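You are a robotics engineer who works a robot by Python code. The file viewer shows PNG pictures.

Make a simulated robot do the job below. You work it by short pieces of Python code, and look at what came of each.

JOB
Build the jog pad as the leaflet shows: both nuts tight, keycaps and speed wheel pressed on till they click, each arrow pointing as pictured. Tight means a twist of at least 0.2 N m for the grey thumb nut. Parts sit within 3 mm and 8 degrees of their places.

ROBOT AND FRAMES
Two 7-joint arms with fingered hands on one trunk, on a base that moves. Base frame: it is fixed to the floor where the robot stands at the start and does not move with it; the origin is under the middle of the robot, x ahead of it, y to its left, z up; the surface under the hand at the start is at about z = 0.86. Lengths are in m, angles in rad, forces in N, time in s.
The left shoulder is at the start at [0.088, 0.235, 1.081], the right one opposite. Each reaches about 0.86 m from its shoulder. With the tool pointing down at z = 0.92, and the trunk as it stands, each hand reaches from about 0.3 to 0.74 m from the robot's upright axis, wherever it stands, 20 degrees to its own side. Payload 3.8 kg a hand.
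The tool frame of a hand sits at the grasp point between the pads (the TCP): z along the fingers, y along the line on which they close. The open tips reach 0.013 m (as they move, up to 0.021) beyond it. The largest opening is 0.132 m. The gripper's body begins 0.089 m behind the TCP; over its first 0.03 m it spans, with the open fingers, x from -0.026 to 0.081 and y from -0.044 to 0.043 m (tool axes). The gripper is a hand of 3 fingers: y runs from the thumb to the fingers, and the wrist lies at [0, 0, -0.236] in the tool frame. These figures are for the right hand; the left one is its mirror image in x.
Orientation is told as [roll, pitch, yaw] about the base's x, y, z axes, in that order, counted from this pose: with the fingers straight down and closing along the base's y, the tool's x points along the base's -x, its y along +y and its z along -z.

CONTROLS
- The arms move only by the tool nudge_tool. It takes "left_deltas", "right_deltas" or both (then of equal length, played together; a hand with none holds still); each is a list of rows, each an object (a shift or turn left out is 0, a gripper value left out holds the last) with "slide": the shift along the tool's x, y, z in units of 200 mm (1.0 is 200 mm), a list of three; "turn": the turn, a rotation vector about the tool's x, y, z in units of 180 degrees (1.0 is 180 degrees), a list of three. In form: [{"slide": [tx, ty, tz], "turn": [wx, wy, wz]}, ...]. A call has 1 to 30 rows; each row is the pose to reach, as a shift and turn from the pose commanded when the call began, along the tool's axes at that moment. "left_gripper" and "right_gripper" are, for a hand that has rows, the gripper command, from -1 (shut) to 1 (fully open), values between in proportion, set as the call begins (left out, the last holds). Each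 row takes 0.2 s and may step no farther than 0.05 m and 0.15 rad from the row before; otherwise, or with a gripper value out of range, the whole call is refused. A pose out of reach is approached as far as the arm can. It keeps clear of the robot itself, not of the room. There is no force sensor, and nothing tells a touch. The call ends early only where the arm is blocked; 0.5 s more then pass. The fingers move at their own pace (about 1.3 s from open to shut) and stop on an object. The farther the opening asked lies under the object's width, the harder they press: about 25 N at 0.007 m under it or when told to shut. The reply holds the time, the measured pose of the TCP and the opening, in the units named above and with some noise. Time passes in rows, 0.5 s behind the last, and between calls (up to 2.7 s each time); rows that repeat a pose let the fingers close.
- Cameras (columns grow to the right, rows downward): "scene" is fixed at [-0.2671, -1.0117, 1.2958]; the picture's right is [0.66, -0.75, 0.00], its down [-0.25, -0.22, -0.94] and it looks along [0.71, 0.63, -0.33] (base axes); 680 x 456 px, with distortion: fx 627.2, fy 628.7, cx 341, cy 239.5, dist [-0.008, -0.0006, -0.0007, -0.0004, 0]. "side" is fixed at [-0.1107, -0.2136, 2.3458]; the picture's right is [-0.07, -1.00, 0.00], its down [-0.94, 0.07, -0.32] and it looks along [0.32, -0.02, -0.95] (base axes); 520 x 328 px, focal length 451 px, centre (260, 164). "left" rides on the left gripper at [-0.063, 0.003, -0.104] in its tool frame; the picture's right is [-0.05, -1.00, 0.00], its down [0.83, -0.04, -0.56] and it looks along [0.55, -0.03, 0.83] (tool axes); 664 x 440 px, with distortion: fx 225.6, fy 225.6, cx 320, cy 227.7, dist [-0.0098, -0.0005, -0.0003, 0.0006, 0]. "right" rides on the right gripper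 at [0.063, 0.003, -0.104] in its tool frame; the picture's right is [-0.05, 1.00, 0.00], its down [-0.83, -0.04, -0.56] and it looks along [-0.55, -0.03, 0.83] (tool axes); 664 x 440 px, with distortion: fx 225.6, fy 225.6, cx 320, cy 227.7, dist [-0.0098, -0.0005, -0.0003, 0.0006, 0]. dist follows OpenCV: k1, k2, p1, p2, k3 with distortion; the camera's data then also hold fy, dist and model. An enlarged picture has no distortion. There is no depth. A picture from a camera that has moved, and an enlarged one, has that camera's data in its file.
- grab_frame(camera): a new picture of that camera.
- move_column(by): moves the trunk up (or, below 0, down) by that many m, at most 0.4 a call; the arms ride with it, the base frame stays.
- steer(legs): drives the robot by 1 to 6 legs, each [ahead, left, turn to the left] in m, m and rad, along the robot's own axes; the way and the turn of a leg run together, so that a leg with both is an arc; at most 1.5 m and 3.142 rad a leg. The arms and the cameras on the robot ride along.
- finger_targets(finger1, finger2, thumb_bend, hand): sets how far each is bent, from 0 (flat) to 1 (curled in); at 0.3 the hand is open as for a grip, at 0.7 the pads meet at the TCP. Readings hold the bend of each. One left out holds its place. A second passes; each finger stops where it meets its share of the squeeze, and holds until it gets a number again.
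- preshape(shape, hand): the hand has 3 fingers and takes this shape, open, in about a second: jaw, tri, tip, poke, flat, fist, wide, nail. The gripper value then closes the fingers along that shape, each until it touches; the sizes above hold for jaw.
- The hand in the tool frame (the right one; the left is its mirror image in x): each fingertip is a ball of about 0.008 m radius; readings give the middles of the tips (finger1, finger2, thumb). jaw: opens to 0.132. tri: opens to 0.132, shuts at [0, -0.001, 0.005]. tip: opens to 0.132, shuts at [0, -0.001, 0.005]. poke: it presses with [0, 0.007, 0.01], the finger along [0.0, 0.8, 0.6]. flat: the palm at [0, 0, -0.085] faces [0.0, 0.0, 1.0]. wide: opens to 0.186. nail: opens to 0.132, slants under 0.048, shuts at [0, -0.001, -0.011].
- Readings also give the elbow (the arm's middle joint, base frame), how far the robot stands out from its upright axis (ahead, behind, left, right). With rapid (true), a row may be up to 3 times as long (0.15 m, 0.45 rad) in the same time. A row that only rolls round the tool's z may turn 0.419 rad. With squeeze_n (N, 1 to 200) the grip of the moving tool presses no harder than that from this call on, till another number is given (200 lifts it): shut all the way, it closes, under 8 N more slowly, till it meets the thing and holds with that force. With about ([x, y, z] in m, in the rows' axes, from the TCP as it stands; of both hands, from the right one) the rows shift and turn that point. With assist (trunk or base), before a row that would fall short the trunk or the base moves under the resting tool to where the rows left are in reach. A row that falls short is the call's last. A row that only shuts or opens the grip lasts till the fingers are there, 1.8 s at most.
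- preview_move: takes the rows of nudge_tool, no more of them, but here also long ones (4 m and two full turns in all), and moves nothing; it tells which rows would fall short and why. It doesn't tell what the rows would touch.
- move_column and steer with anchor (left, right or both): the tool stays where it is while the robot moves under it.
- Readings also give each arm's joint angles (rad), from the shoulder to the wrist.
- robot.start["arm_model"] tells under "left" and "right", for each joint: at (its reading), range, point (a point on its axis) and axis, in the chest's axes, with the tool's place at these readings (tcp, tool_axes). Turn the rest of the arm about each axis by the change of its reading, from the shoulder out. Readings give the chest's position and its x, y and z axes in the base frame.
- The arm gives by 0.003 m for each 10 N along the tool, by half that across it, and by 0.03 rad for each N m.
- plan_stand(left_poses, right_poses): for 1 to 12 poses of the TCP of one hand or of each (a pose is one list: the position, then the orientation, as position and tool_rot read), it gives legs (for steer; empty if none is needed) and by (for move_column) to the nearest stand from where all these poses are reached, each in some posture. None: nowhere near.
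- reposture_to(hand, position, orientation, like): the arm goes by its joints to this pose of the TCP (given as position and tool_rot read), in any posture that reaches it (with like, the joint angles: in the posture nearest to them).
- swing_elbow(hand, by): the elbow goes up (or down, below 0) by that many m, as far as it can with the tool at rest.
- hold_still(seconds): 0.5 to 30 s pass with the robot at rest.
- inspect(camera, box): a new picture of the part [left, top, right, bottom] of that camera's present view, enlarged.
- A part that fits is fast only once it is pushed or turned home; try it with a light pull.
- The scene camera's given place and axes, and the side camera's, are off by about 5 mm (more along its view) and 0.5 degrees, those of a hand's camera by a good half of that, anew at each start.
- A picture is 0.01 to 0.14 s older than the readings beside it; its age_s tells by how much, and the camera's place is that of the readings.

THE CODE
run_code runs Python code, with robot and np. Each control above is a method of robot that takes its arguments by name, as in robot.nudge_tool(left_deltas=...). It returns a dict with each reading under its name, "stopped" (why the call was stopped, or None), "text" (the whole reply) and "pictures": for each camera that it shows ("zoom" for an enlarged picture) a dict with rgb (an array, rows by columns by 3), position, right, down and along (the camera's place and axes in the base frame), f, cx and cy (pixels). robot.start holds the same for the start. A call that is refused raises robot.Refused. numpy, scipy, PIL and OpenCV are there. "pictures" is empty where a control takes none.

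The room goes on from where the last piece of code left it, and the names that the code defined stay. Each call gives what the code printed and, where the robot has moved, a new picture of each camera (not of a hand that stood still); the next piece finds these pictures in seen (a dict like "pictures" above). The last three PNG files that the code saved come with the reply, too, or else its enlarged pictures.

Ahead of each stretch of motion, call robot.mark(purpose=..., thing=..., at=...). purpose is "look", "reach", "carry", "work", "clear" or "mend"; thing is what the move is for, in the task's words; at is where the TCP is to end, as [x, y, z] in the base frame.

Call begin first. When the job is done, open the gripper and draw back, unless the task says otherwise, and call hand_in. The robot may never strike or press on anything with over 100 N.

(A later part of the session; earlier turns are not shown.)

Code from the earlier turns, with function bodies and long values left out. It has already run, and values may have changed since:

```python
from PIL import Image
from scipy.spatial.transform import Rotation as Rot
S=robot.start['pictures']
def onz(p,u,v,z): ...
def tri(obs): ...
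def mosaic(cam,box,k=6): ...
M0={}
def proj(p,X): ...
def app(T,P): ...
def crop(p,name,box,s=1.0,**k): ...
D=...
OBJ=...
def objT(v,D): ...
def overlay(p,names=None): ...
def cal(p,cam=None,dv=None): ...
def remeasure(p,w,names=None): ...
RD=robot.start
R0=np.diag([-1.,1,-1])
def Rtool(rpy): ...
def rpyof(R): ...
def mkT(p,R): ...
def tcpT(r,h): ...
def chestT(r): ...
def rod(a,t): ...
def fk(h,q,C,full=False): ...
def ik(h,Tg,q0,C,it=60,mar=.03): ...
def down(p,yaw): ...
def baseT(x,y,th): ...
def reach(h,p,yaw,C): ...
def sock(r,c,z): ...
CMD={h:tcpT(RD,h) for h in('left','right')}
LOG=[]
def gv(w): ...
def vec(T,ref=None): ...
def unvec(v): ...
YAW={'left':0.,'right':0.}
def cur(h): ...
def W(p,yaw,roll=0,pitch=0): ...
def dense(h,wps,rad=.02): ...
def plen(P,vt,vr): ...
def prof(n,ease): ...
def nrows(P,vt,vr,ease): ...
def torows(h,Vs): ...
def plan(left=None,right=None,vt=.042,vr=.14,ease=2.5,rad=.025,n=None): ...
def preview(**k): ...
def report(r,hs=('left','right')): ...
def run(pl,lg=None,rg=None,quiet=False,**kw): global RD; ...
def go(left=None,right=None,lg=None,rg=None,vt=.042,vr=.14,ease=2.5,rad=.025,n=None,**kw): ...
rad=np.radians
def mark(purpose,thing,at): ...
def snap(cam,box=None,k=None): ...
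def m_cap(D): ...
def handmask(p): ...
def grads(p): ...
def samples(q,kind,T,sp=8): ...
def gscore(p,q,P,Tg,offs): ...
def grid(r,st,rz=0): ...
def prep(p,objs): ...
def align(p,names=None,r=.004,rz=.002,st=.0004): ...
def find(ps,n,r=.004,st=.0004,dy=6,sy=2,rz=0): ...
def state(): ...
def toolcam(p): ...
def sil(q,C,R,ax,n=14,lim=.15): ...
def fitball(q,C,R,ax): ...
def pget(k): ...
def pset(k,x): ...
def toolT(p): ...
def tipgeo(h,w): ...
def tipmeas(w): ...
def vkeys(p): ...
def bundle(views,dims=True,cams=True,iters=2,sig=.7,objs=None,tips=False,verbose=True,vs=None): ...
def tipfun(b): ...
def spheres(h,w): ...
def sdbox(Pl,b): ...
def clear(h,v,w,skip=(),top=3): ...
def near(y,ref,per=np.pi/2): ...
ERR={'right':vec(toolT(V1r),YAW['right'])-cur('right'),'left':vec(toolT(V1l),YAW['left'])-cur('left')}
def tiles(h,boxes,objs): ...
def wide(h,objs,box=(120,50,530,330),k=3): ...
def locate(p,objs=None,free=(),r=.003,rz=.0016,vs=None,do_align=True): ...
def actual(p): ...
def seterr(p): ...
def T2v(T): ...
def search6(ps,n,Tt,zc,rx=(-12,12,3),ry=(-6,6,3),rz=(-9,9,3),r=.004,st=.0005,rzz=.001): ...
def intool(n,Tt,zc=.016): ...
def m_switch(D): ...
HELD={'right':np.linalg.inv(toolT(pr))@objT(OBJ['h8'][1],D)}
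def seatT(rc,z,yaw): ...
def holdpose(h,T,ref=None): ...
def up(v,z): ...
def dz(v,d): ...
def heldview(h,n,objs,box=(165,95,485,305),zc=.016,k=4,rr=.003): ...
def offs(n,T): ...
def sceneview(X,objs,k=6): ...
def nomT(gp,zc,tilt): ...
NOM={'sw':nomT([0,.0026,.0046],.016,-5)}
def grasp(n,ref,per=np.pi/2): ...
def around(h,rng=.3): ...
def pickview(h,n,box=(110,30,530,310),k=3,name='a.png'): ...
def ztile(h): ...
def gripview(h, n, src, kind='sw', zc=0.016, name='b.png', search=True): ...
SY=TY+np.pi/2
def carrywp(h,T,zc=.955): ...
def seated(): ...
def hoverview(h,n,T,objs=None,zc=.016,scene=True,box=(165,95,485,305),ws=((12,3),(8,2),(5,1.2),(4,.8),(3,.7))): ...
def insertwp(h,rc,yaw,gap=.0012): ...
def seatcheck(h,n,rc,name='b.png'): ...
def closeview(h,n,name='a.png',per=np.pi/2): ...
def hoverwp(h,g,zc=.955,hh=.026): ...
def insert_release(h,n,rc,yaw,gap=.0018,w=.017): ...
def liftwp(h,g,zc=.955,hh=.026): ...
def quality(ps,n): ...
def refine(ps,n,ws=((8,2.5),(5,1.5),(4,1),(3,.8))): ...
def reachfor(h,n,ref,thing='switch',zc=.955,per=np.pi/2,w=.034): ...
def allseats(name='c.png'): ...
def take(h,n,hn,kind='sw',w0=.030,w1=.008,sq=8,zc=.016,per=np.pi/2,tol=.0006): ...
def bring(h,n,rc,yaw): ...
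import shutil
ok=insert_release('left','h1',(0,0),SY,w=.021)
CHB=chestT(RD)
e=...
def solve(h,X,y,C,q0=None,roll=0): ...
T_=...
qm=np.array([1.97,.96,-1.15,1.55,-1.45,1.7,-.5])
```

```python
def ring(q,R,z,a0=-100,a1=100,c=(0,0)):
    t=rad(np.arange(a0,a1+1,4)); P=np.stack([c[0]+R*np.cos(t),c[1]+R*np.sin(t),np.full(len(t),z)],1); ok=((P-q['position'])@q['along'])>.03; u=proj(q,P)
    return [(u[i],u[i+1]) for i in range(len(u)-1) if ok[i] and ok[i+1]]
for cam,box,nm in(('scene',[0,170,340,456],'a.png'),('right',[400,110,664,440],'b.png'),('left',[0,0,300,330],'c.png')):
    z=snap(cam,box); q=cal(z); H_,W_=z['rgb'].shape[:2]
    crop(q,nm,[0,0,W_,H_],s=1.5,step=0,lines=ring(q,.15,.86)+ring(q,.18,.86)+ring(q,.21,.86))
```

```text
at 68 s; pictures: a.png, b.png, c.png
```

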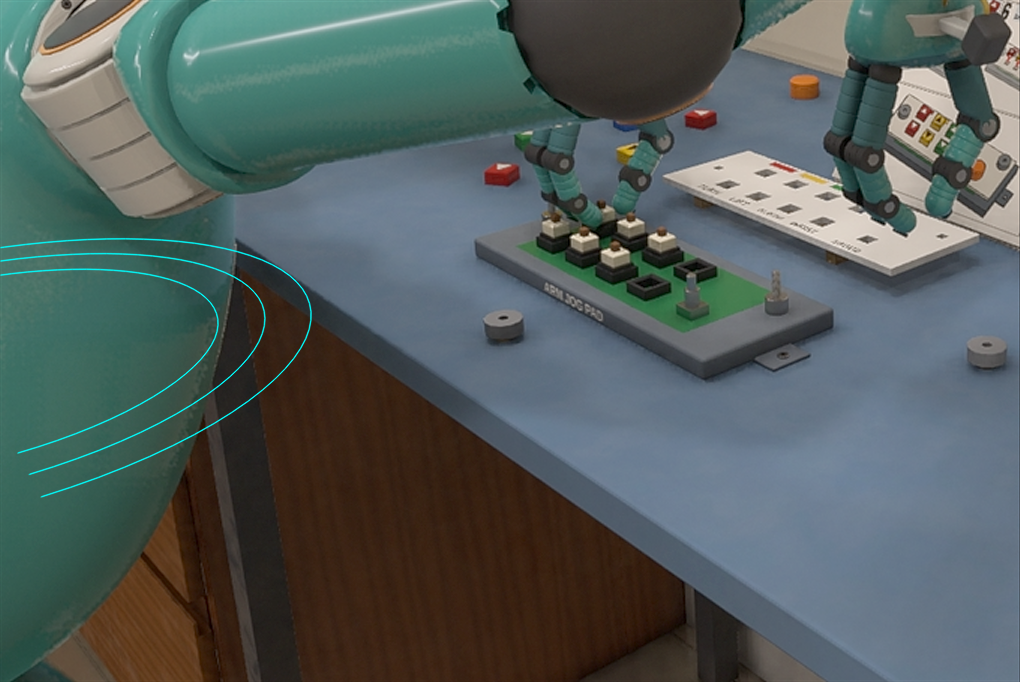

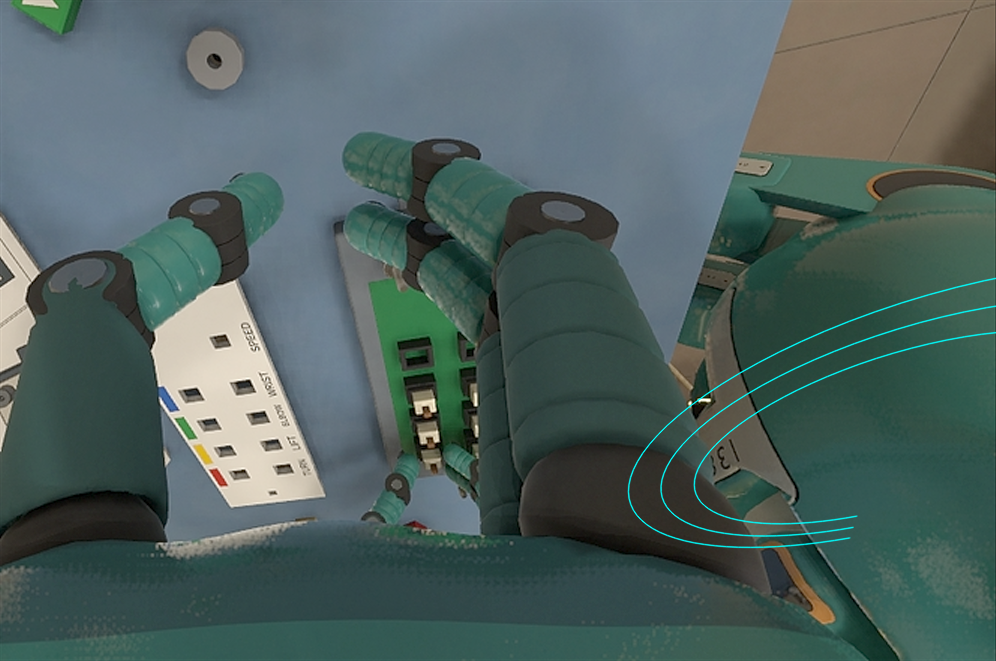

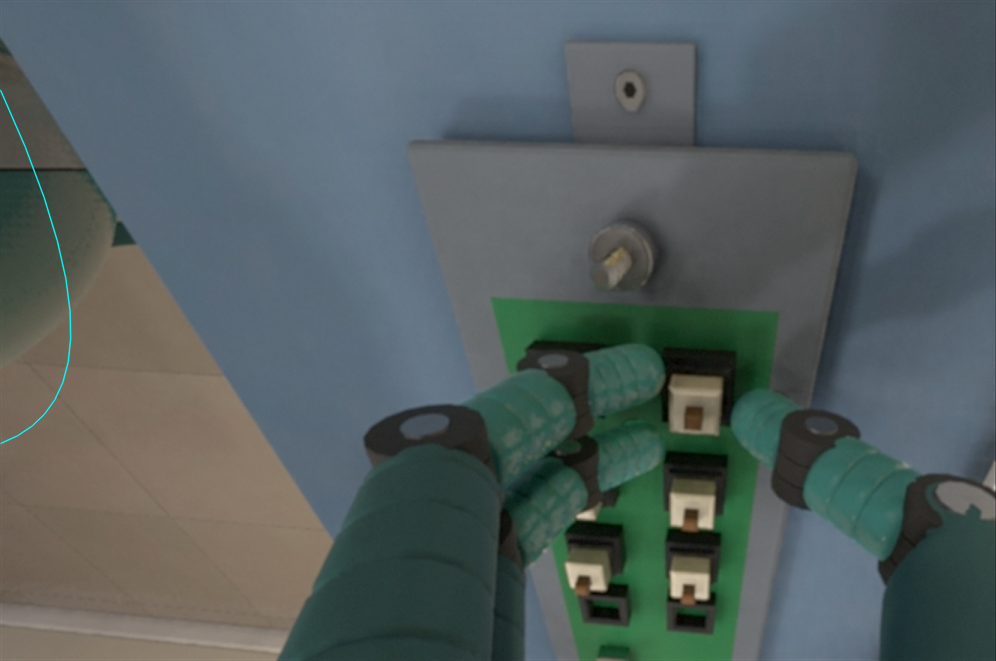

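```python
def full(cam):
    p=dict(seen[cam] if cam in seen else S[cam]); p['cam']=cam; p.pop('T0',None); return cal(p)
sc=cal(dict(S['scene'],cam='scene')); si=cal(dict(S['side'],cam='side'))
LF={}
for n,a,b in(('TL',(387.5,108.5),(240,29.5)),('TR',(577,133),(369,34)),('BR',(508.5,311),(357,112.5)),('BL',(333.5,243),(241,109))):
    X,e=tri([(sc,*a),(si,*b)]); LF[n]=X; print(n,X,np.round(e,4))
print('foot',onz(sc,570.5,279.5,.862))
print('plate far edge',app(objT(OBJ['plate'][1],D),[[D['lx'],0,0]]), 'leaflet in plate frame',app(np.linalg.inv(objT(OBJ['plate'][1],D)),np.array(list(LF.values()))))
print(OBJ['sw6'][1],OBJ['sw7'][1])
def twist(dx,dy,th):
    if abs(th)<1e-6: return [dx,dy,0.]
    V=np.array([[np.sin(th),-(1-np.cos(th))],[1-np.cos(th),np.sin(th)]])/th; a=np.linalg.solve(V,[dx,dy]); return [float(a[0]),float(a[1]),float(th)]
def arcT(leg,t):
    th=leg[2]*t; V=np.array([[np.sin(th),-(1-np.cos(th))],[1-np.cos(th),np.sin(th)]])/th; d=V@(np.array(leg[:2])*t); return baseT(d[0],d[1],th)
leg=twist(-.032,-.33,.62); print(leg)
for t in(.25,.5,.75,1): B=arcT(leg,t); print(B[:2,3],app(B,[.27,-.57,.975]),app(B,[.33,.22,.98]))
```

```text
TL [ 0.7673 -0.2165  1.1243] [0.0011 0.0011]
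TR [ 0.7219 -0.628   1.1241] [0.0042 0.0042]
BR [ 0.5669 -0.6165  0.866 ] [0. 0.]
BL [ 0.6135 -0.2009  0.8686] [0.0028 0.0028]
foot [ 0.7631 -0.6361  0.862 ]
plate far edge [[ 0.5693 -0.2648  0.8828]] leaflet in plate frame [[ 0.2387  0.0662  0.2415]
 [ 0.2313 -0.3477  0.2413]
 [ 0.0759 -0.3505 -0.0168]
 [ 0.0841  0.0677 -0.0142]]
[ 0.6109 -0.6811  0.      1.2923] [ 0.6772 -0.7148  0.      1.2447]
[-0.1332683053835381, -0.3094406492677364, 0.62]
[-0.0272 -0.0796] [ 0.3276 -0.6011  0.975 ] [0.2649 0.1887 0.98  ]
[-0.0418 -0.1625] [ 0.3892 -0.623   0.975 ] [0.2054 0.1477 0.98  ]
[-0.0434 -0.2466] [ 0.4535 -0.635   0.975 ] [0.1529 0.098  0.98  ]
[-0.032 -0.33 ] [ 0.5189 -0.637   0.975 ] [0.1088 0.0408 0.98  ]
at 68 s; pictures: none, as the robot has not moved
```

```python
c=cur('left'); wl=[up(c,.97),W([.35,.18,.98],rad(75))]; wr=[W([.27,-.57,.975],rad(38.5))]
r=preview(left=wl,right=wr)
if 'every row' in r['text']:
    mark('clear','switch',wl[-1]); go(left=wl,right=wr,rg=.03,ease=3,rad=.035)
    allseats()
    def steer(legs,**k):
        global RD
        r=robot.steer(legs=legs,**k); RD=r; LOG.append({a:b for a,b in r.items() if a!='pictures'})
        b0=baseT(*LOG[-2]['robot x, y, heading']); b1=baseT(*r['robot x, y, heading']); M=b1@np.linalg.inv(b0); dth=r['robot x, y, heading'][2]-LOG[-2]['robot x, y, heading'][2]
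        for h in CMD: CMD[h]=M@CMD[h]; YAW[h]=vec(CMD[h],YAW[h]+dth)[5]
        report(r); print(r['robot x, y, heading'],r['chest position'],r['stopped']); return r
    mark('reach','switch',[.519,-.637,.975]); r=steer([leg])
```

```text
{'left': 12, 'right': 12} every row is in reach
left fingertips at the last pose, as now bent (base frame): [[0.337, 0.196, 0.975], [0.33, 0.173, 0.975], [0.368, 0.175, 0.976]]
right fingertips at the last pose, as now bent (base frame): [[0.251, -0.565, 0.969], [0.269, -0.549, 0.968], [0.282, -0.584, 0.97]]
left t 70.6 pos [0.3485 0.1792 0.9804] rot [0.    0.003 1.306] err mm [-1.5 -0.8  0.4] mrad [-3.  1. -3.] w 0.0217 bend [0.64, 0.64, 0.63] 
   tips [[-12.3, 18.6, 4.7], [11.9, 17.9, 4.8], [-0.4, -18.9, 3.5]] q [1.96, 1.36, -0.91, 2.33, -1.12, 1.75, 1.23]
right t 70.6 pos [ 0.2696 -0.5698  0.9734] rot [-0.004  0.002  0.677] err mm [-0.4  0.2 -1.6] mrad [-4. -1.  5.] w 0.0287 bend [0.61, 0.61, 0.61] 
   tips [[12.6, 23.0, 4.5], [-12.4, 23.1, 5.1], [-0.2, -23.5, 3.8]] q [-0.79, 1.42, 1.53, 1.86, -1.36, 1.85, 0.94]
s00 sideways, up mm [0.26 0.04] res 0.58
s01 sideways, up mm [0.11 0.14] res 0.53
s02 sideways, up mm [-0.09 -0.01] res 0.42
s10 sideways, up mm [0.19 0.09] res 0.64
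s11 sideways, up mm [-0.19 -0.02] res 0.5
s12 sideways, up mm [-0.01 -0.13] res 0.49
left t 74.1 pos [0.1468 0.016  0.9793] rot [0.002 0.003 1.932] err mm [-1.5  4.4 -0.7] mrad [-4.  1. -1.] w 0.0217 bend [0.64, 0.64, 0.63] 
   tips [[-12.3, 18.6, 4.7], [11.9, 17.9, 4.8], [-0.4, -18.9, 3.5]] q [1.96, 1.36, -0.91, 2.33, -1.12, 1.75, 1.23]
right t 74.1 pos [ 0.5223 -0.6391  0.9727] rot [-0.002  0.004  1.303] err mm [ 0.7  4.7 -2.3] mrad [-4. -1.  7.] w 0.0287 bend [0.61, 0.61, 0.61] 
   tips [[12.6, 23.0, 4.5], [-12.4, 23.1, 5.1], [-0.2, -23.5, 3.8]] q [-0.79, 1.43, 1.53, 1.86, -1.36, 1.85, 0.94]
[-0.03, -0.3391, 0.627] [0.0034, -0.3105, 1.0717] None
at 74 s; pictures: scene, right, left, side, c.png
```

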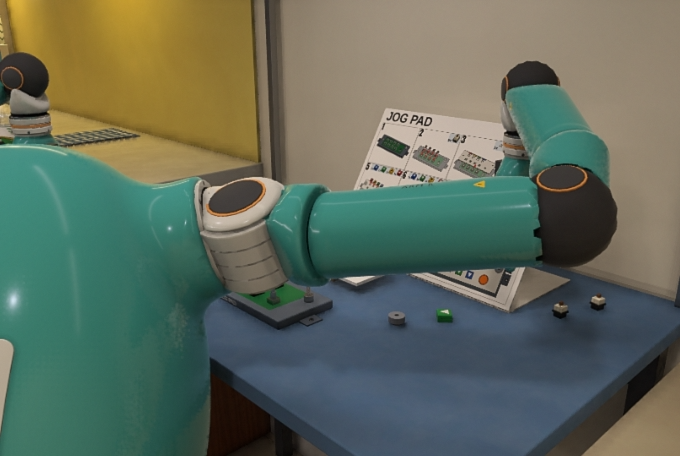

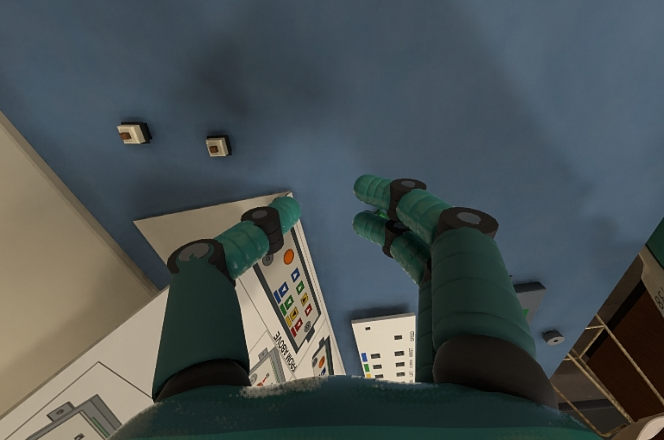

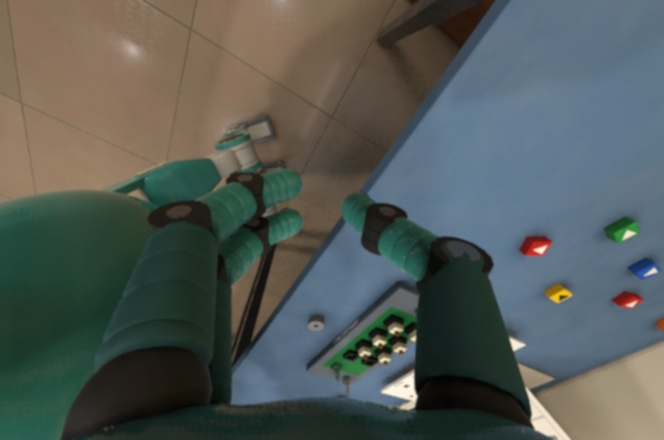

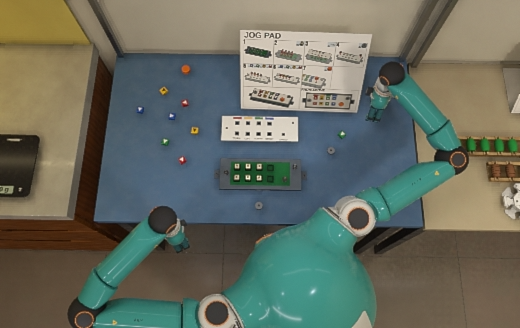

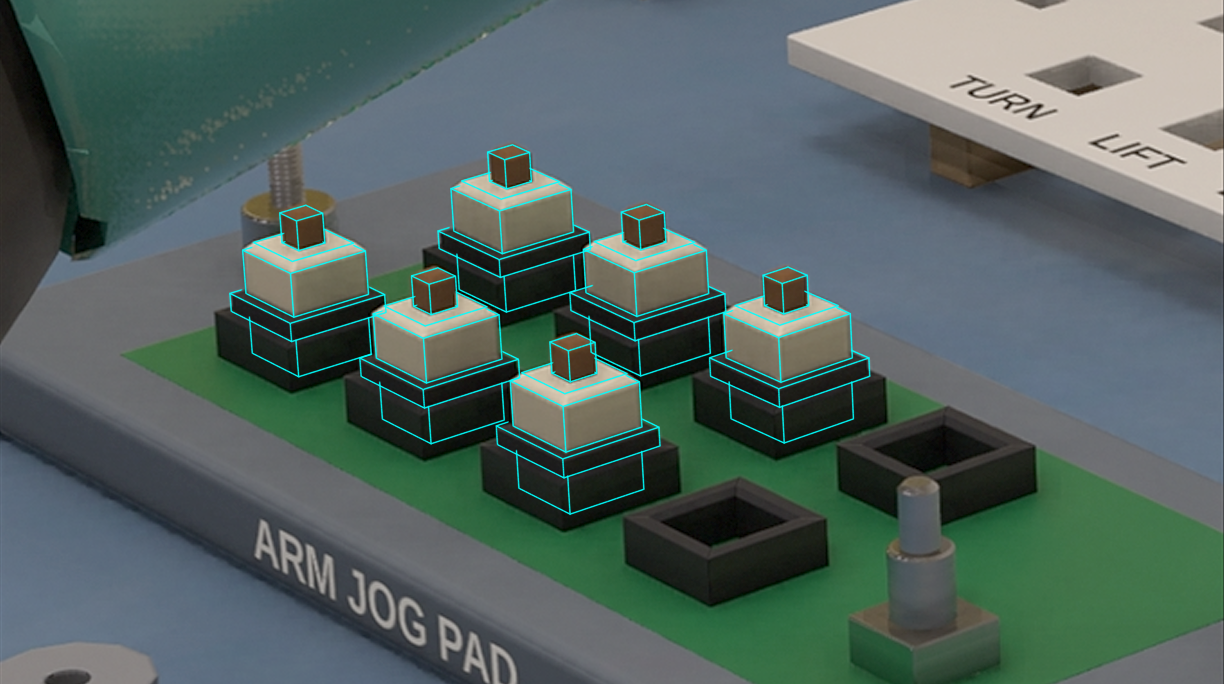

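```python
def resync(hs=('left','right')):
    for h in hs: CMD[h]=tcpT(RD,h); YAW[h]=vec(CMD[h],YAW[h])[5]; ERR[h]=np.zeros(6)
resync()
g6=grasp('sw6',1.3); g7=grasp('sw7',1.3); HELD['right']=NOM['sw']
def pv(h,Vs): print(robot.preview_move(**{h+'_deltas':torows(h,Vs)})['text'].split('\n')[0])
for g,rc in((g6,(1,3)),(g7,(0,3))):
    t=holdpose('right',seatT(rc,D['tz'],SY)); pv('right',[dz(g,.03),g,up(g,.94),W([.5,-.66,.955],1.3),up(t,.955),t])
g=g6; wp=[up(g,.945),dz(g,.026)]
mark('reach','switch',g); go(right=wp,ease=3,rad=.035); pr=pickview('right','sw6')
```

```text
every row is in reach
every row is in reach
right t 75.9 pos [ 0.6126 -0.6813  0.9097] rot [0.093 0.    1.296] err mm [0.1 0.3 2.2] mrad [-1. -3.  4.] w 0.0287 bend [0.61, 0.61, 0.61] 
   tips [[12.6, 23.0, 4.5], [-12.4, 23.1, 5.1], [-0.2, -23.5, 3.8]] q [-0.8, 1.66, 1.2, 1.35, -1.31, 1.65, 0.61]
right actual [ 0.6119 -0.6816  0.9094  0.0928  0.0026  1.2948] err [-0.6  0.   1.8 -3.2  2.6  2.5] dv [ 0.1 -0.1 -0.5  0.8 -0.5  0.2]
  fit sw6 (183, 186, np.float64(0.29)) align (array([-0.0002, -0.0006,  0.0004]), np.float64(1.9557185478527197))
at 76 s; pictures: scene, right, side, a.png
```

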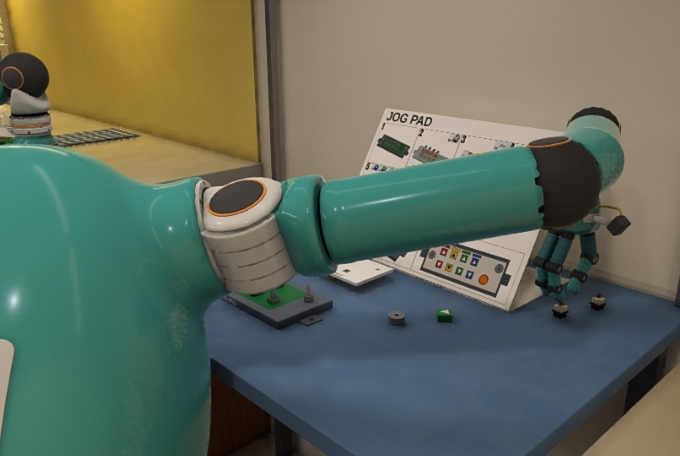

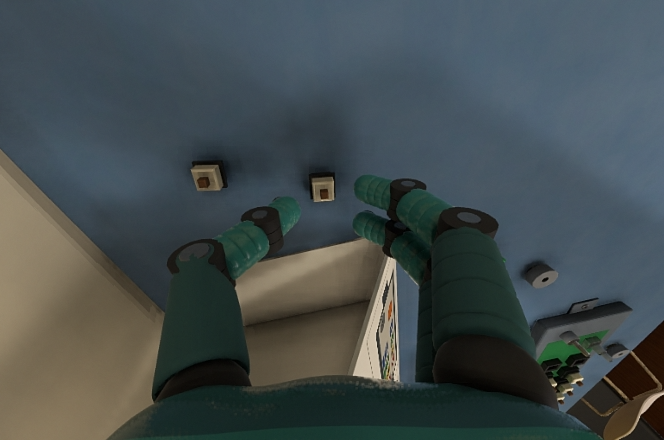

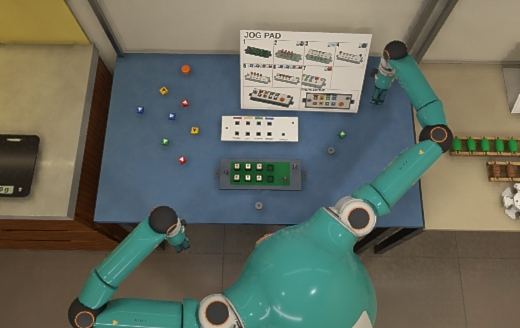

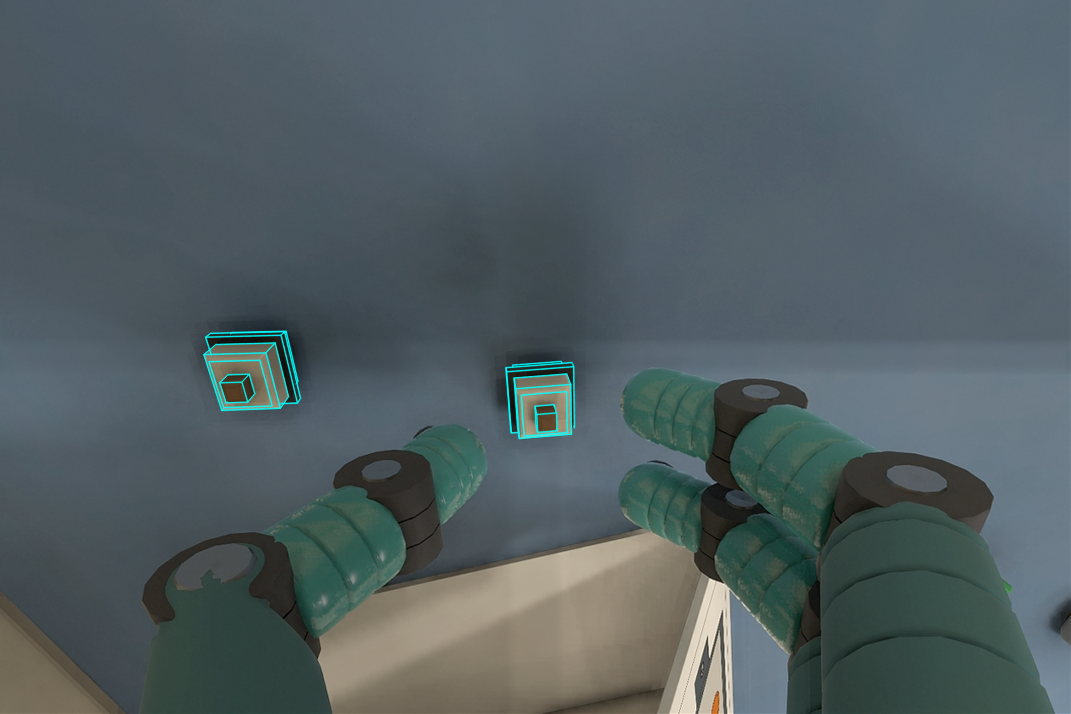

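```python
ERR['right'][2]/=.7
zr=take('right','sw6','h6'); shutil.copy('b.png','c.png')
def bring2(h,n,rc,yaw,via):
    wp=carrywp(h,seatT(rc,D['kz']+.007,yaw)); wp=[up(wp[0],.94),via]+wp[1:]; wp[-1]=wp[-1]-ERR[h]*[0,0,.7,0,0,0]; r=preview(**{h:wp})
    if 'every row' not in r['text']: return None
    mark('carry','switch',wp[-1]); go(**{h:wp},ease=3.5,rad=.035)
    return hoverview(h,n,seatT(rc,D['kz'],yaw),scene=False)
e=Rot.from_matrix(R0@HELD['right'][:3,:3]).as_euler('zyx',degrees=True)
VIA=W([.50,-.66,.955],1.33,roll=.096)
if abs(e[0])<12 and RD['right_gripper_width']>.007: p,zz=bring2('right','h6',(1,3),SY,VIA)
```

```text
right t 77.2 pos [ 0.614  -0.6808  0.8807] rot [0.093 0.    1.296] err mm [1.1 0.8 1. ] mrad [-3. -5.  6.] w 0.0287 bend [0.61, 0.61, 0.61] 
   tips [[12.6, 23.0, 4.5], [-12.4, 23.1, 5.1], [-0.2, -23.5, 3.8]] q [-0.8, 1.66, 1.11, 1.36, -1.29, 1.56, 0.6]
right actual [ 0.6129 -0.6822  0.8809  0.0907  0.0029  1.2932] err [-0.  -0.6  1.3 -7.6  4.7  2.7] dv [-0.2  0.3 -0.6  0.6 -0.6  0.8]
right to grasp, tool axes mm/mrad [-0.5  0.6 -0.5 -5.3 -2.9  0.7]
right t 78.7 pos [ 0.614  -0.6808  0.8812] rot [ 0.09  -0.002  1.295] err mm [1.1 0.8 1.5] mrad [-2. -8.  5.] w 0.0118 bend [0.67, 0.67, 0.67] 
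   tips [[11.8, 12.3, 4.3], [-11.7, 13.0, 5.7], [0.0, -13.2, 4.3]] q [-0.8, 1.66, 1.11, 1.36, -1.29, 1.56, 0.6]
right h6 [np.float64(0.49)] grip point mm [-0.23  1.26  4.36], yaw/tilt-y/tilt-x deg [-3.7 -0.8 -4. ]
{'right': 17} every row is in reach
right fingertips at the last pose, as now bent (base frame): [[0.323, -0.295, 0.909], [0.324, -0.271, 0.908], [0.349, -0.283, 0.907]]
right t 82.9 pos [ 0.3367 -0.2823  0.9114] rot [0.069 0.012 1.545] err mm [-0.3  0.4  0.1] mrad [ 1. -1.  1.] w 0.0094 bend [0.68, 0.67, 0.67] 
   tips [[12.1, 11.7, 5.2], [-11.7, 13.0, 5.7], [0.0, -13.2, 4.3]] q [-0.78, 2.37, 1.51, 2.29, -1.17, 1.36, 2.0]
right actual [ 0.3361 -0.2832  0.9112  0.069   0.0121  1.5445] err [-0.9 -0.6 -0.1 -0.8 -1.3  0.8] dv [-0.2 -0.7  1.1  0.7  0.8 -0.6]
[np.float64(0.37)] grip point mm [-0.3   0.96  4.12], yaw/tilt-y/tilt-x deg [-5.9 -0.9 -4.6]
h6 off mm [-0.43 -0.48  6.25] deg [ 0.2  -0.61 -2.08]
at 83 s; pictures: scene, right, side, c.png, a.png, b.png
```

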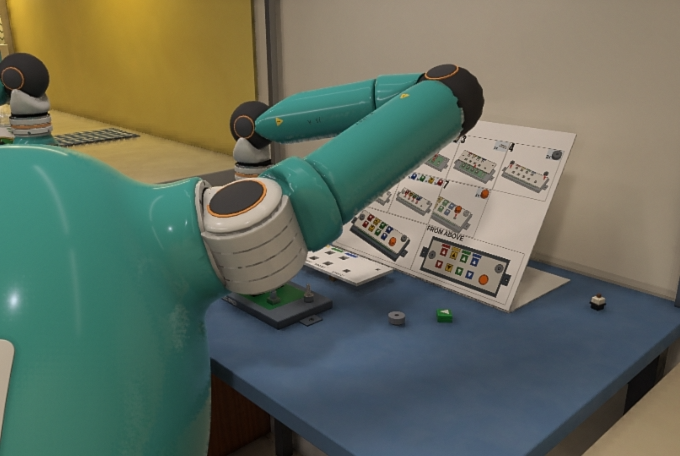

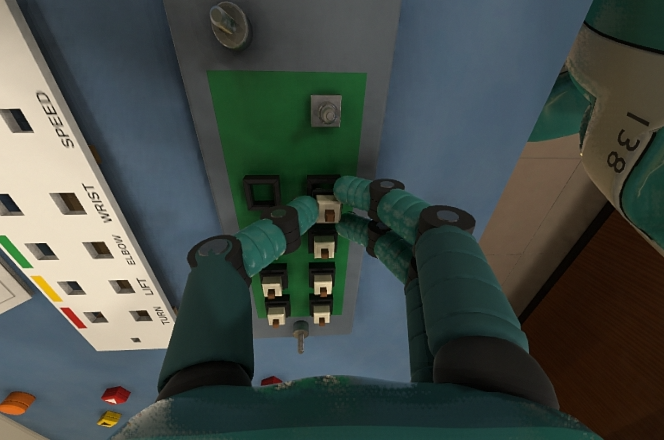

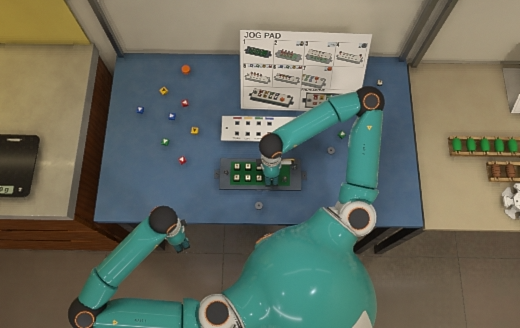

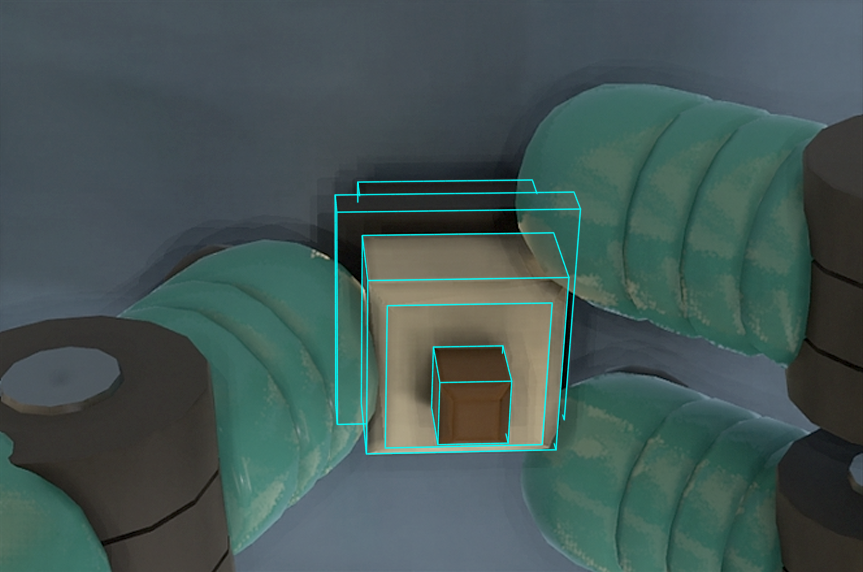

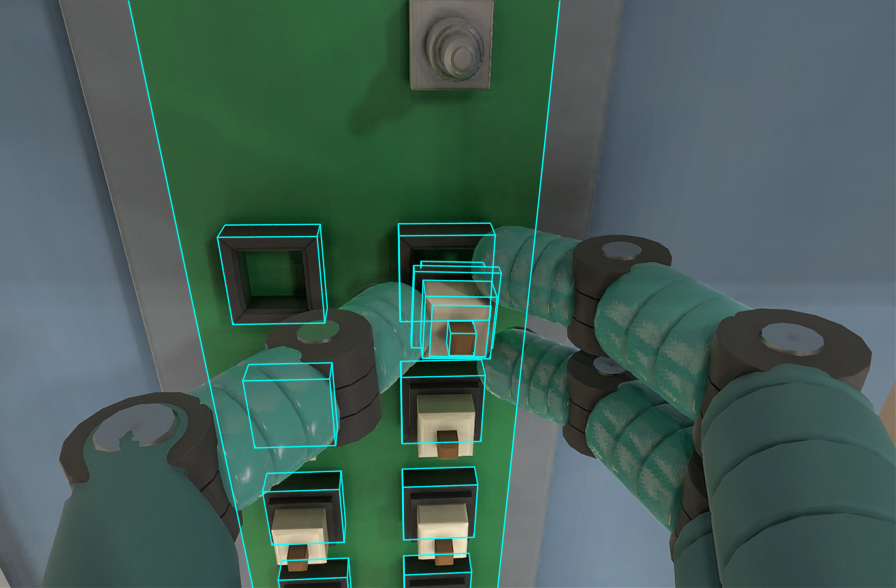

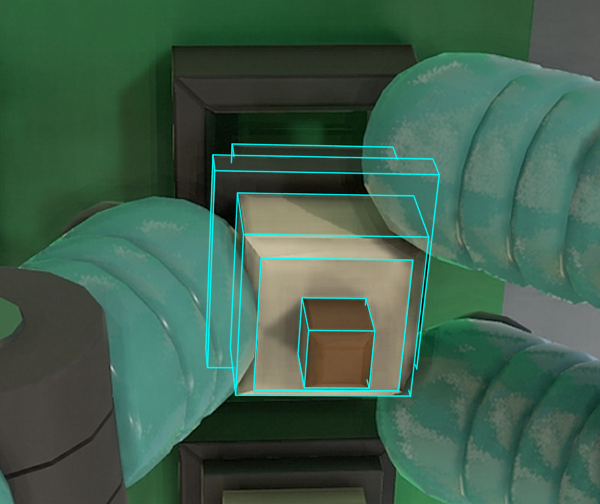

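```python
VR3=mosaic('right',[190,0,400,230],5); prep(VR3,['tray']); VR3['dv']=p['dv'].copy(); locate(VR3,do_align=False)
ok=insert_release('right','h6',(1,3),SY,w=.022); print(ok)
if ok:
    g=grasp('sw7',1.3); wp=[up(cur('right'),.955),VIA,up(g,.945),dz(g,.026)]
    r=preview(right=wp)
    if 'every row' in r['text']:
        mark('reach','switch',g); go(right=wp,ease=3.5,rad=.035); pr=pickview('right','sw7')
```

```text
right t 84.2 pos [ 0.3377 -0.2826  0.9008] rot [0.079 0.018 1.582] err mm [ 0.  -0.5  1.8] mrad [-1. -1.  2.] w 0.0094 bend [0.68, 0.67, 0.67] 
   tips [[11.7, 10.7, 4.9], [-11.7, 13.0, 5.7], [0.0, -13.2, 4.3]] q [-0.8, 2.38, 1.49, 2.29, -1.19, 1.34, 1.96]
right actual [ 0.3366 -0.2836  0.8998  0.0737  0.017   1.579 ] err [-1.1 -1.6  0.8 -6.7 -0.  -1.2] dv [-1.   0.6  0.5 -1.  -1.8  0.1]
[np.float64(0.37)] grip point mm [-0.69  0.93  4.48], yaw/tilt-y/tilt-x deg [-6.9 -2.6 -5.5]
h6 off mm [ 0.23 -0.14  2.37] deg [ 1.65 -1.25 -1.15]
right t 85.4 pos [ 0.3375 -0.2831  0.9009] rot [0.077 0.019 1.582] err mm [-0.2 -1.   1.9] mrad [-2. -3.  2.] w 0.0211 bend [0.63, 0.63, 0.63] 
   tips [[12.4, 19.2, 5.1], [-12.0, 19.8, 4.9], [0.2, -19.5, 4.1]] q [-0.8, 2.38, 1.49, 2.29, -1.19, 1.34, 1.96]
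right actual [ 0.3364 -0.2841  0.8999  0.0743  0.0176  1.5789] err [-1.3 -2.   0.9 -6.1  0.6 -1.3] dv [-1.   0.7  0.5 -0.9 -1.6  0.3]
[np.float64(0.43)]
h6 off mm [-0.05  0.08 -0.01] deg [ 0.67 -0.03 -1.03]
True
{'right': 19} every row is in reach
right fingertips at the last pose, as now bent (base frame): [[0.657, -0.72, 0.905], [0.664, -0.698, 0.905], [0.697, -0.721, 0.902]]
right t 89.6 pos [ 0.679  -0.7151  0.9081] rot [ 0.099 -0.002  1.248] err mm [0.3 0.2 0.6] mrad [3. 2. 3.] w 0.0211 bend [0.63, 0.63, 0.63] 
   tips [[11.9, 19.5, 6.0], [-12.0, 19.8, 4.9], [0.2, -19.5, 4.1]] q [-0.88, 1.96, 0.96, 0.76, -1.03, 1.59, 0.28]
right actual [ 0.6787 -0.7173  0.9088  0.0965 -0.0005  1.2463] err [ 0.  -2.   1.3  0.5 -0.5  1.6] dv [-0.2  0.5  0.  -0.7 -0.4 -0.2]
  fit sw7 (182, 184, np.float64(0.2)) align (array([ 0.0006,  0.001 , -0.0012]), np.float64(2.080985989722035))
at 90 s; pictures: scene, right, side, b.png, a.png
```

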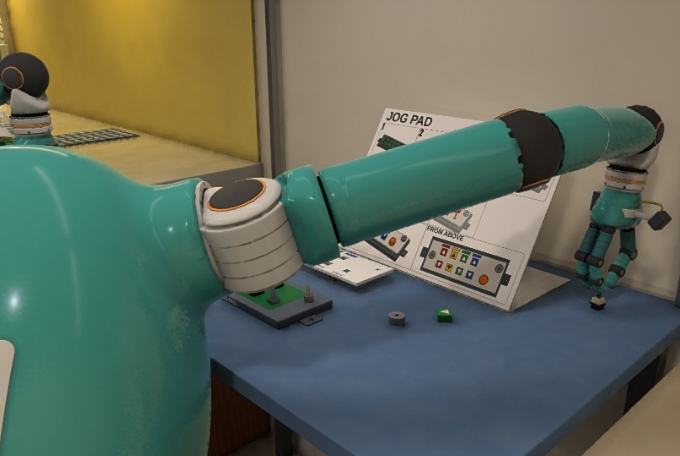

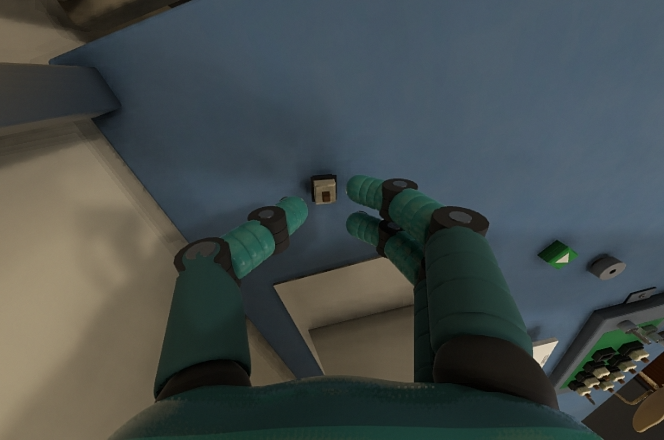

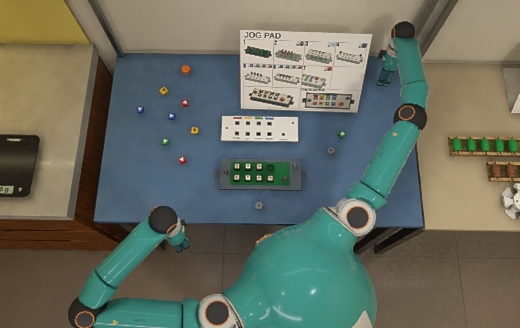

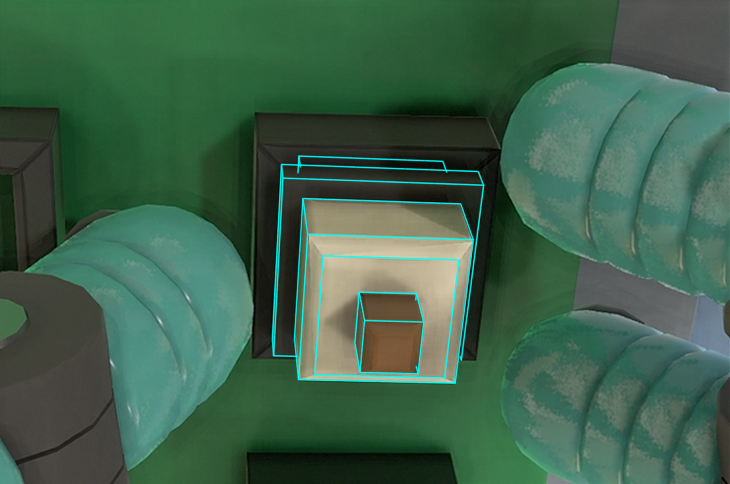

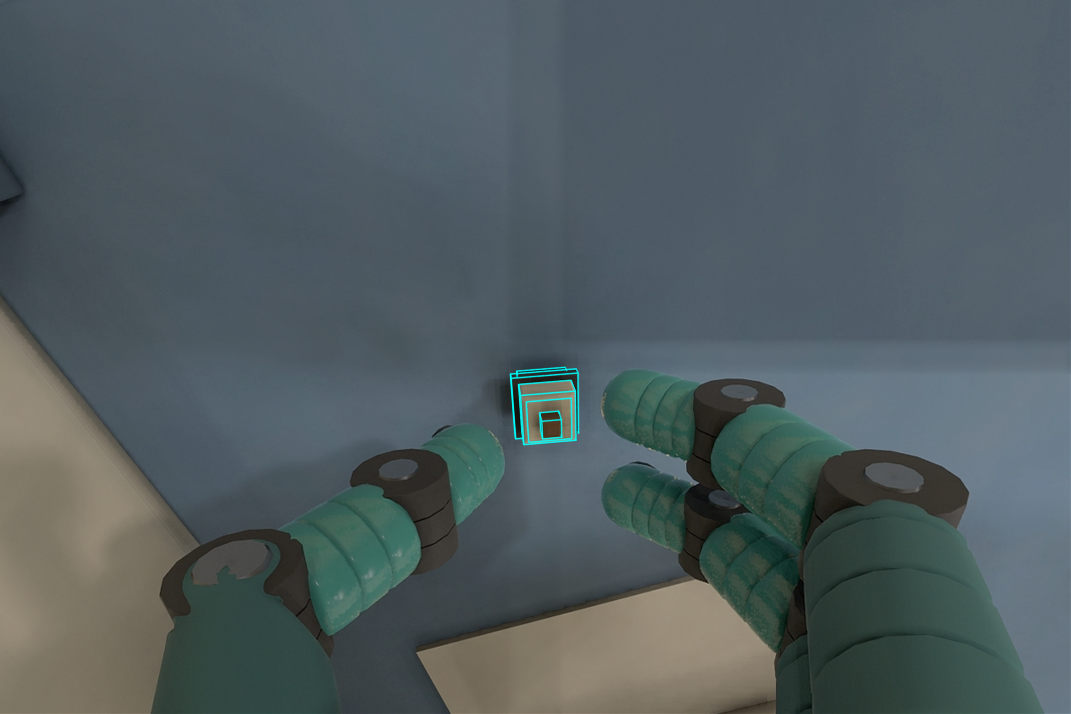

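```python
zr=take('right','sw7','h7'); shutil.copy('b.png','c.png')
e=Rot.from_matrix(R0@HELD['right'][:3,:3]).as_euler('zyx',degrees=True)
if abs(e[0])<12 and RD['right_gripper_width']>.007: p,zz=bring2('right','h7',(0,3),SY,VIA)
```

```text
right t 90.9 pos [ 0.6801 -0.7155  0.8817] rot [ 0.097 -0.004  1.248] err mm [ 1.4 -1.5  1.1] mrad [ 5. -0.  4.] w 0.029 bend [0.61, 0.61, 0.61] 
   tips [[12.3, 22.8, 5.7], [-11.9, 22.7, 4.5], [0.6, -23.7, 3.8]] q [-0.94, 1.97, 0.91, 0.79, -0.95, 1.5, 0.28]
right actual [ 0.6793 -0.7151  0.8821  0.0967 -0.0008  1.2456] err [ 0.6 -1.2  1.5  1.  -1.2  2.1] dv [-0.   1.3  0.4 -1.   0.2 -0. ]
right to grasp, tool axes mm/mrad [0.4 0.4 0.7 0.7 0.7 1. ]
right t 92.4 pos [ 0.68   -0.7155  0.8818] rot [ 0.097 -0.004  1.248] err mm [ 1.3 -1.5  1.2] mrad [ 5. -0.  4.] w 0.01 bend [0.67, 0.68, 0.67] 
   tips [[12.2, 13.9, 5.5], [-11.9, 11.7, 5.1], [-0.2, -12.9, 4.2]] q [-0.94, 1.97, 0.91, 0.79, -0.95, 1.5, 0.28]
right h7 [np.float64(0.42)] grip point mm [1.19 1.28 4.59], yaw/tilt-y/tilt-x deg [ 3.2  0.2 -4.8]
{'right': 18} every row is in reach
right fingertips at the last pose, as now bent (base frame): [[0.362, -0.295, 0.908], [0.366, -0.272, 0.908], [0.389, -0.287, 0.907]]
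right t 96.7 pos [ 0.3769 -0.2851  0.9116] rot [ 0.082 -0.001  1.423] err mm [-0.3  0.1  0.2] mrad [-3. -2.  0.] w 0.0089 bend [0.67, 0.68, 0.67] 
   tips [[12.2, 13.9, 5.5], [-11.9, 11.7, 5.1], [-0.2, -12.9, 4.2]] q [-0.78, 2.31, 1.44, 2.2, -1.17, 1.35, 1.95]
right actual [ 0.3767 -0.286   0.9123  0.0808 -0.0019  1.421 ] err [-0.5 -0.8  0.9 -3.1  1.5 -2. ] dv [ 0.3  0.1  0.5 -1.6  1.1 -0.7]
[np.float64(0.34)] grip point mm [1.22 0.93 4.69], yaw/tilt-y/tilt-x deg [ 5.   0.9 -5. ]
h7 off mm [-0.08 -1.12  6.77] deg [-0.84 -0.24  1.73]
at 97 s; pictures: scene, right, side, c.png, a.png, b.png
```

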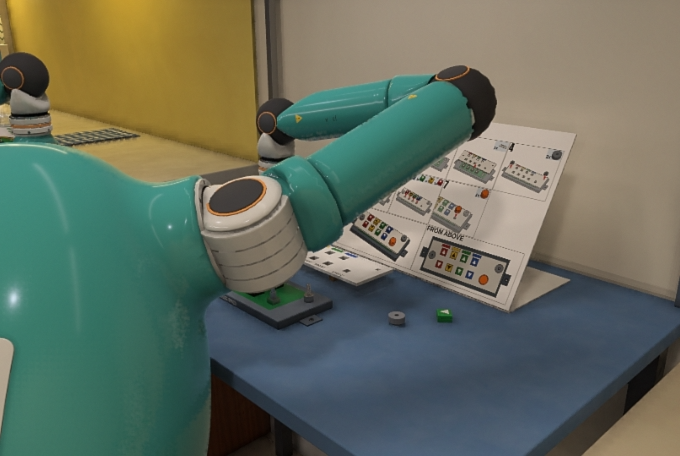

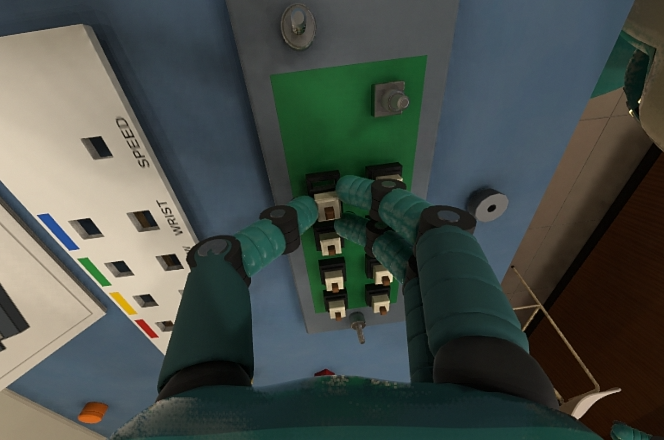

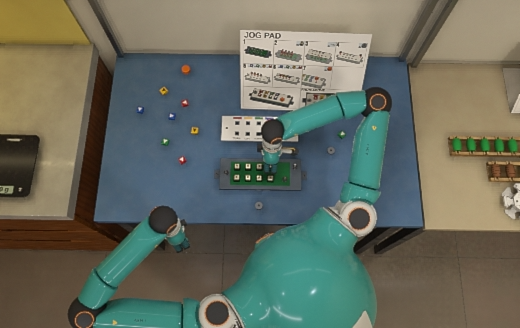

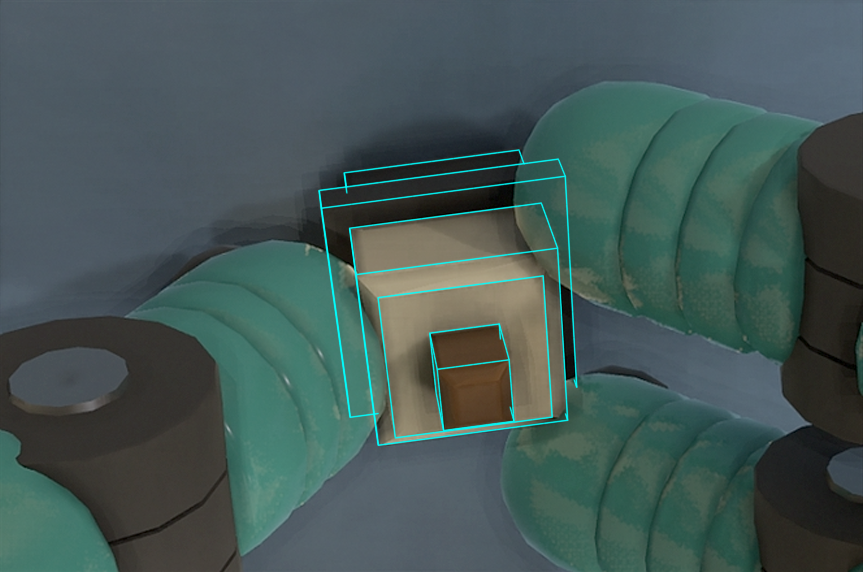

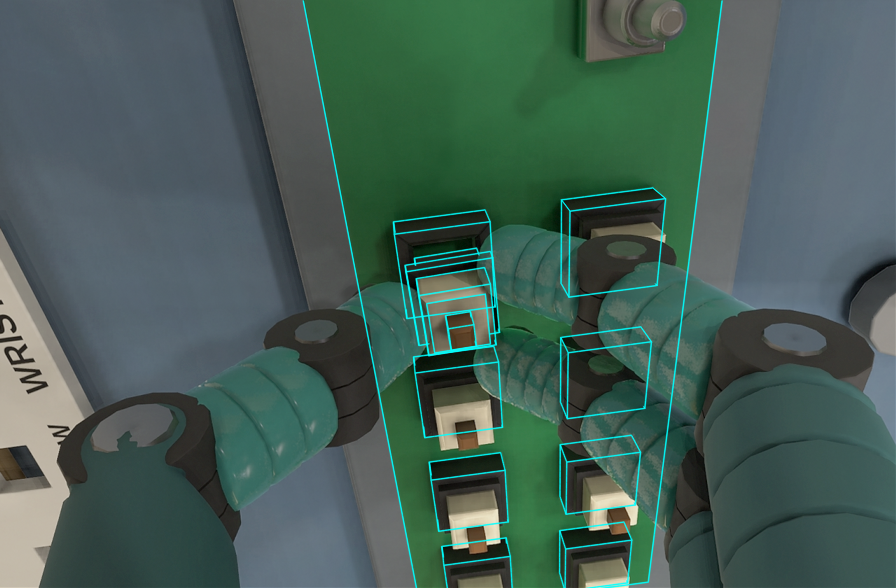

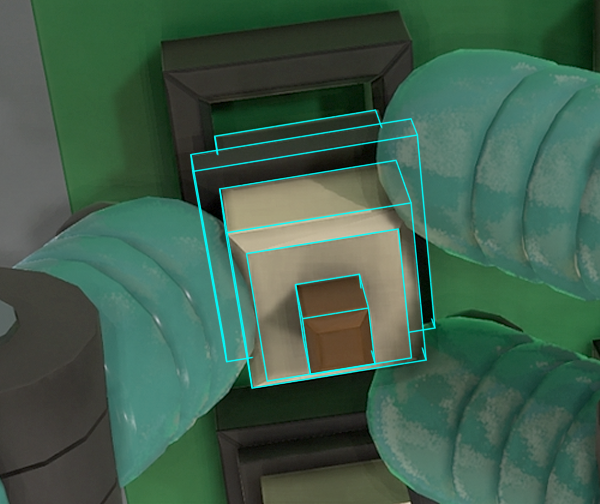

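```python
ok=insert_release('right','h7',(0,3),SY,w=.021); print(ok)
VR4=mosaic('right',[215,0,560,260],4); prep(VR4,['tray']); locate(VR4)
crop(cal(VR4),'a.png',[0,0,1380,1040],lines=overlay(cal(VR4),['tray']))
s_=cal(M0['scene'])
Image.fromarray(np.hstack([crop(s_,None,[195,640,335,765],s=4.5,step=25),crop(s_,None,[1410,710,1550,835],s=4.5,step=25)])).save('c.png')
```

```text
right t 97.9 pos [ 0.3771 -0.2843  0.8994] rot [ 0.09  -0.016  1.401] err mm [-0.3  0.1  0.9] mrad [-1. -0.  8.] w 0.0089 bend [0.67, 0.68, 0.67] 
   tips [[12.2, 13.9, 5.5], [-11.9, 11.7, 5.1], [-0.2, -12.9, 4.2]] q [-0.79, 2.3, 1.42, 2.21, -1.2, 1.31, 1.97]
right actual [ 0.3769 -0.2856  0.8999  0.0897 -0.0127  1.3987] err [-0.5 -1.1  1.3 -0.7  4.3  6. ] dv [ 0.2  0.   1.5 -0.8  0.7 -1. ]
[np.float64(0.35)] grip point mm [1.06 0.96 4.93], yaw/tilt-y/tilt-x deg [ 5.1  0.3 -4.8]
h7 off mm [-0.11 -0.04  1.96] deg [0.48 0.23 0.48]
right t 99.1 pos [ 0.377  -0.2843  0.8994] rot [ 0.09  -0.016  1.401] err mm [-0.4  0.1  0.9] mrad [-1. -0.  8.] w 0.0191 bend [0.63, 0.64, 0.64] 
   tips [[11.8, 18.1, 5.2], [-12.4, 18.1, 5.5], [-0.6, -18.7, 4.3]] q [-0.79, 2.3, 1.42, 2.22, -1.2, 1.31, 1.97]
right actual [ 0.3769 -0.2856  0.8999  0.0901 -0.0126  1.3984] err [-0.6 -1.1  1.3 -0.4  4.4  5.7] dv [ 0.1  0.   1.5 -0.4  0.8 -0.5]
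[np.float64(0.55)]
h7 off mm [ 0.03 -0.19  0.12] deg [ 0.29 -0.27  0.16]
True
at 99 s; pictures: scene, right, side, b.png, a.png, c.png
```

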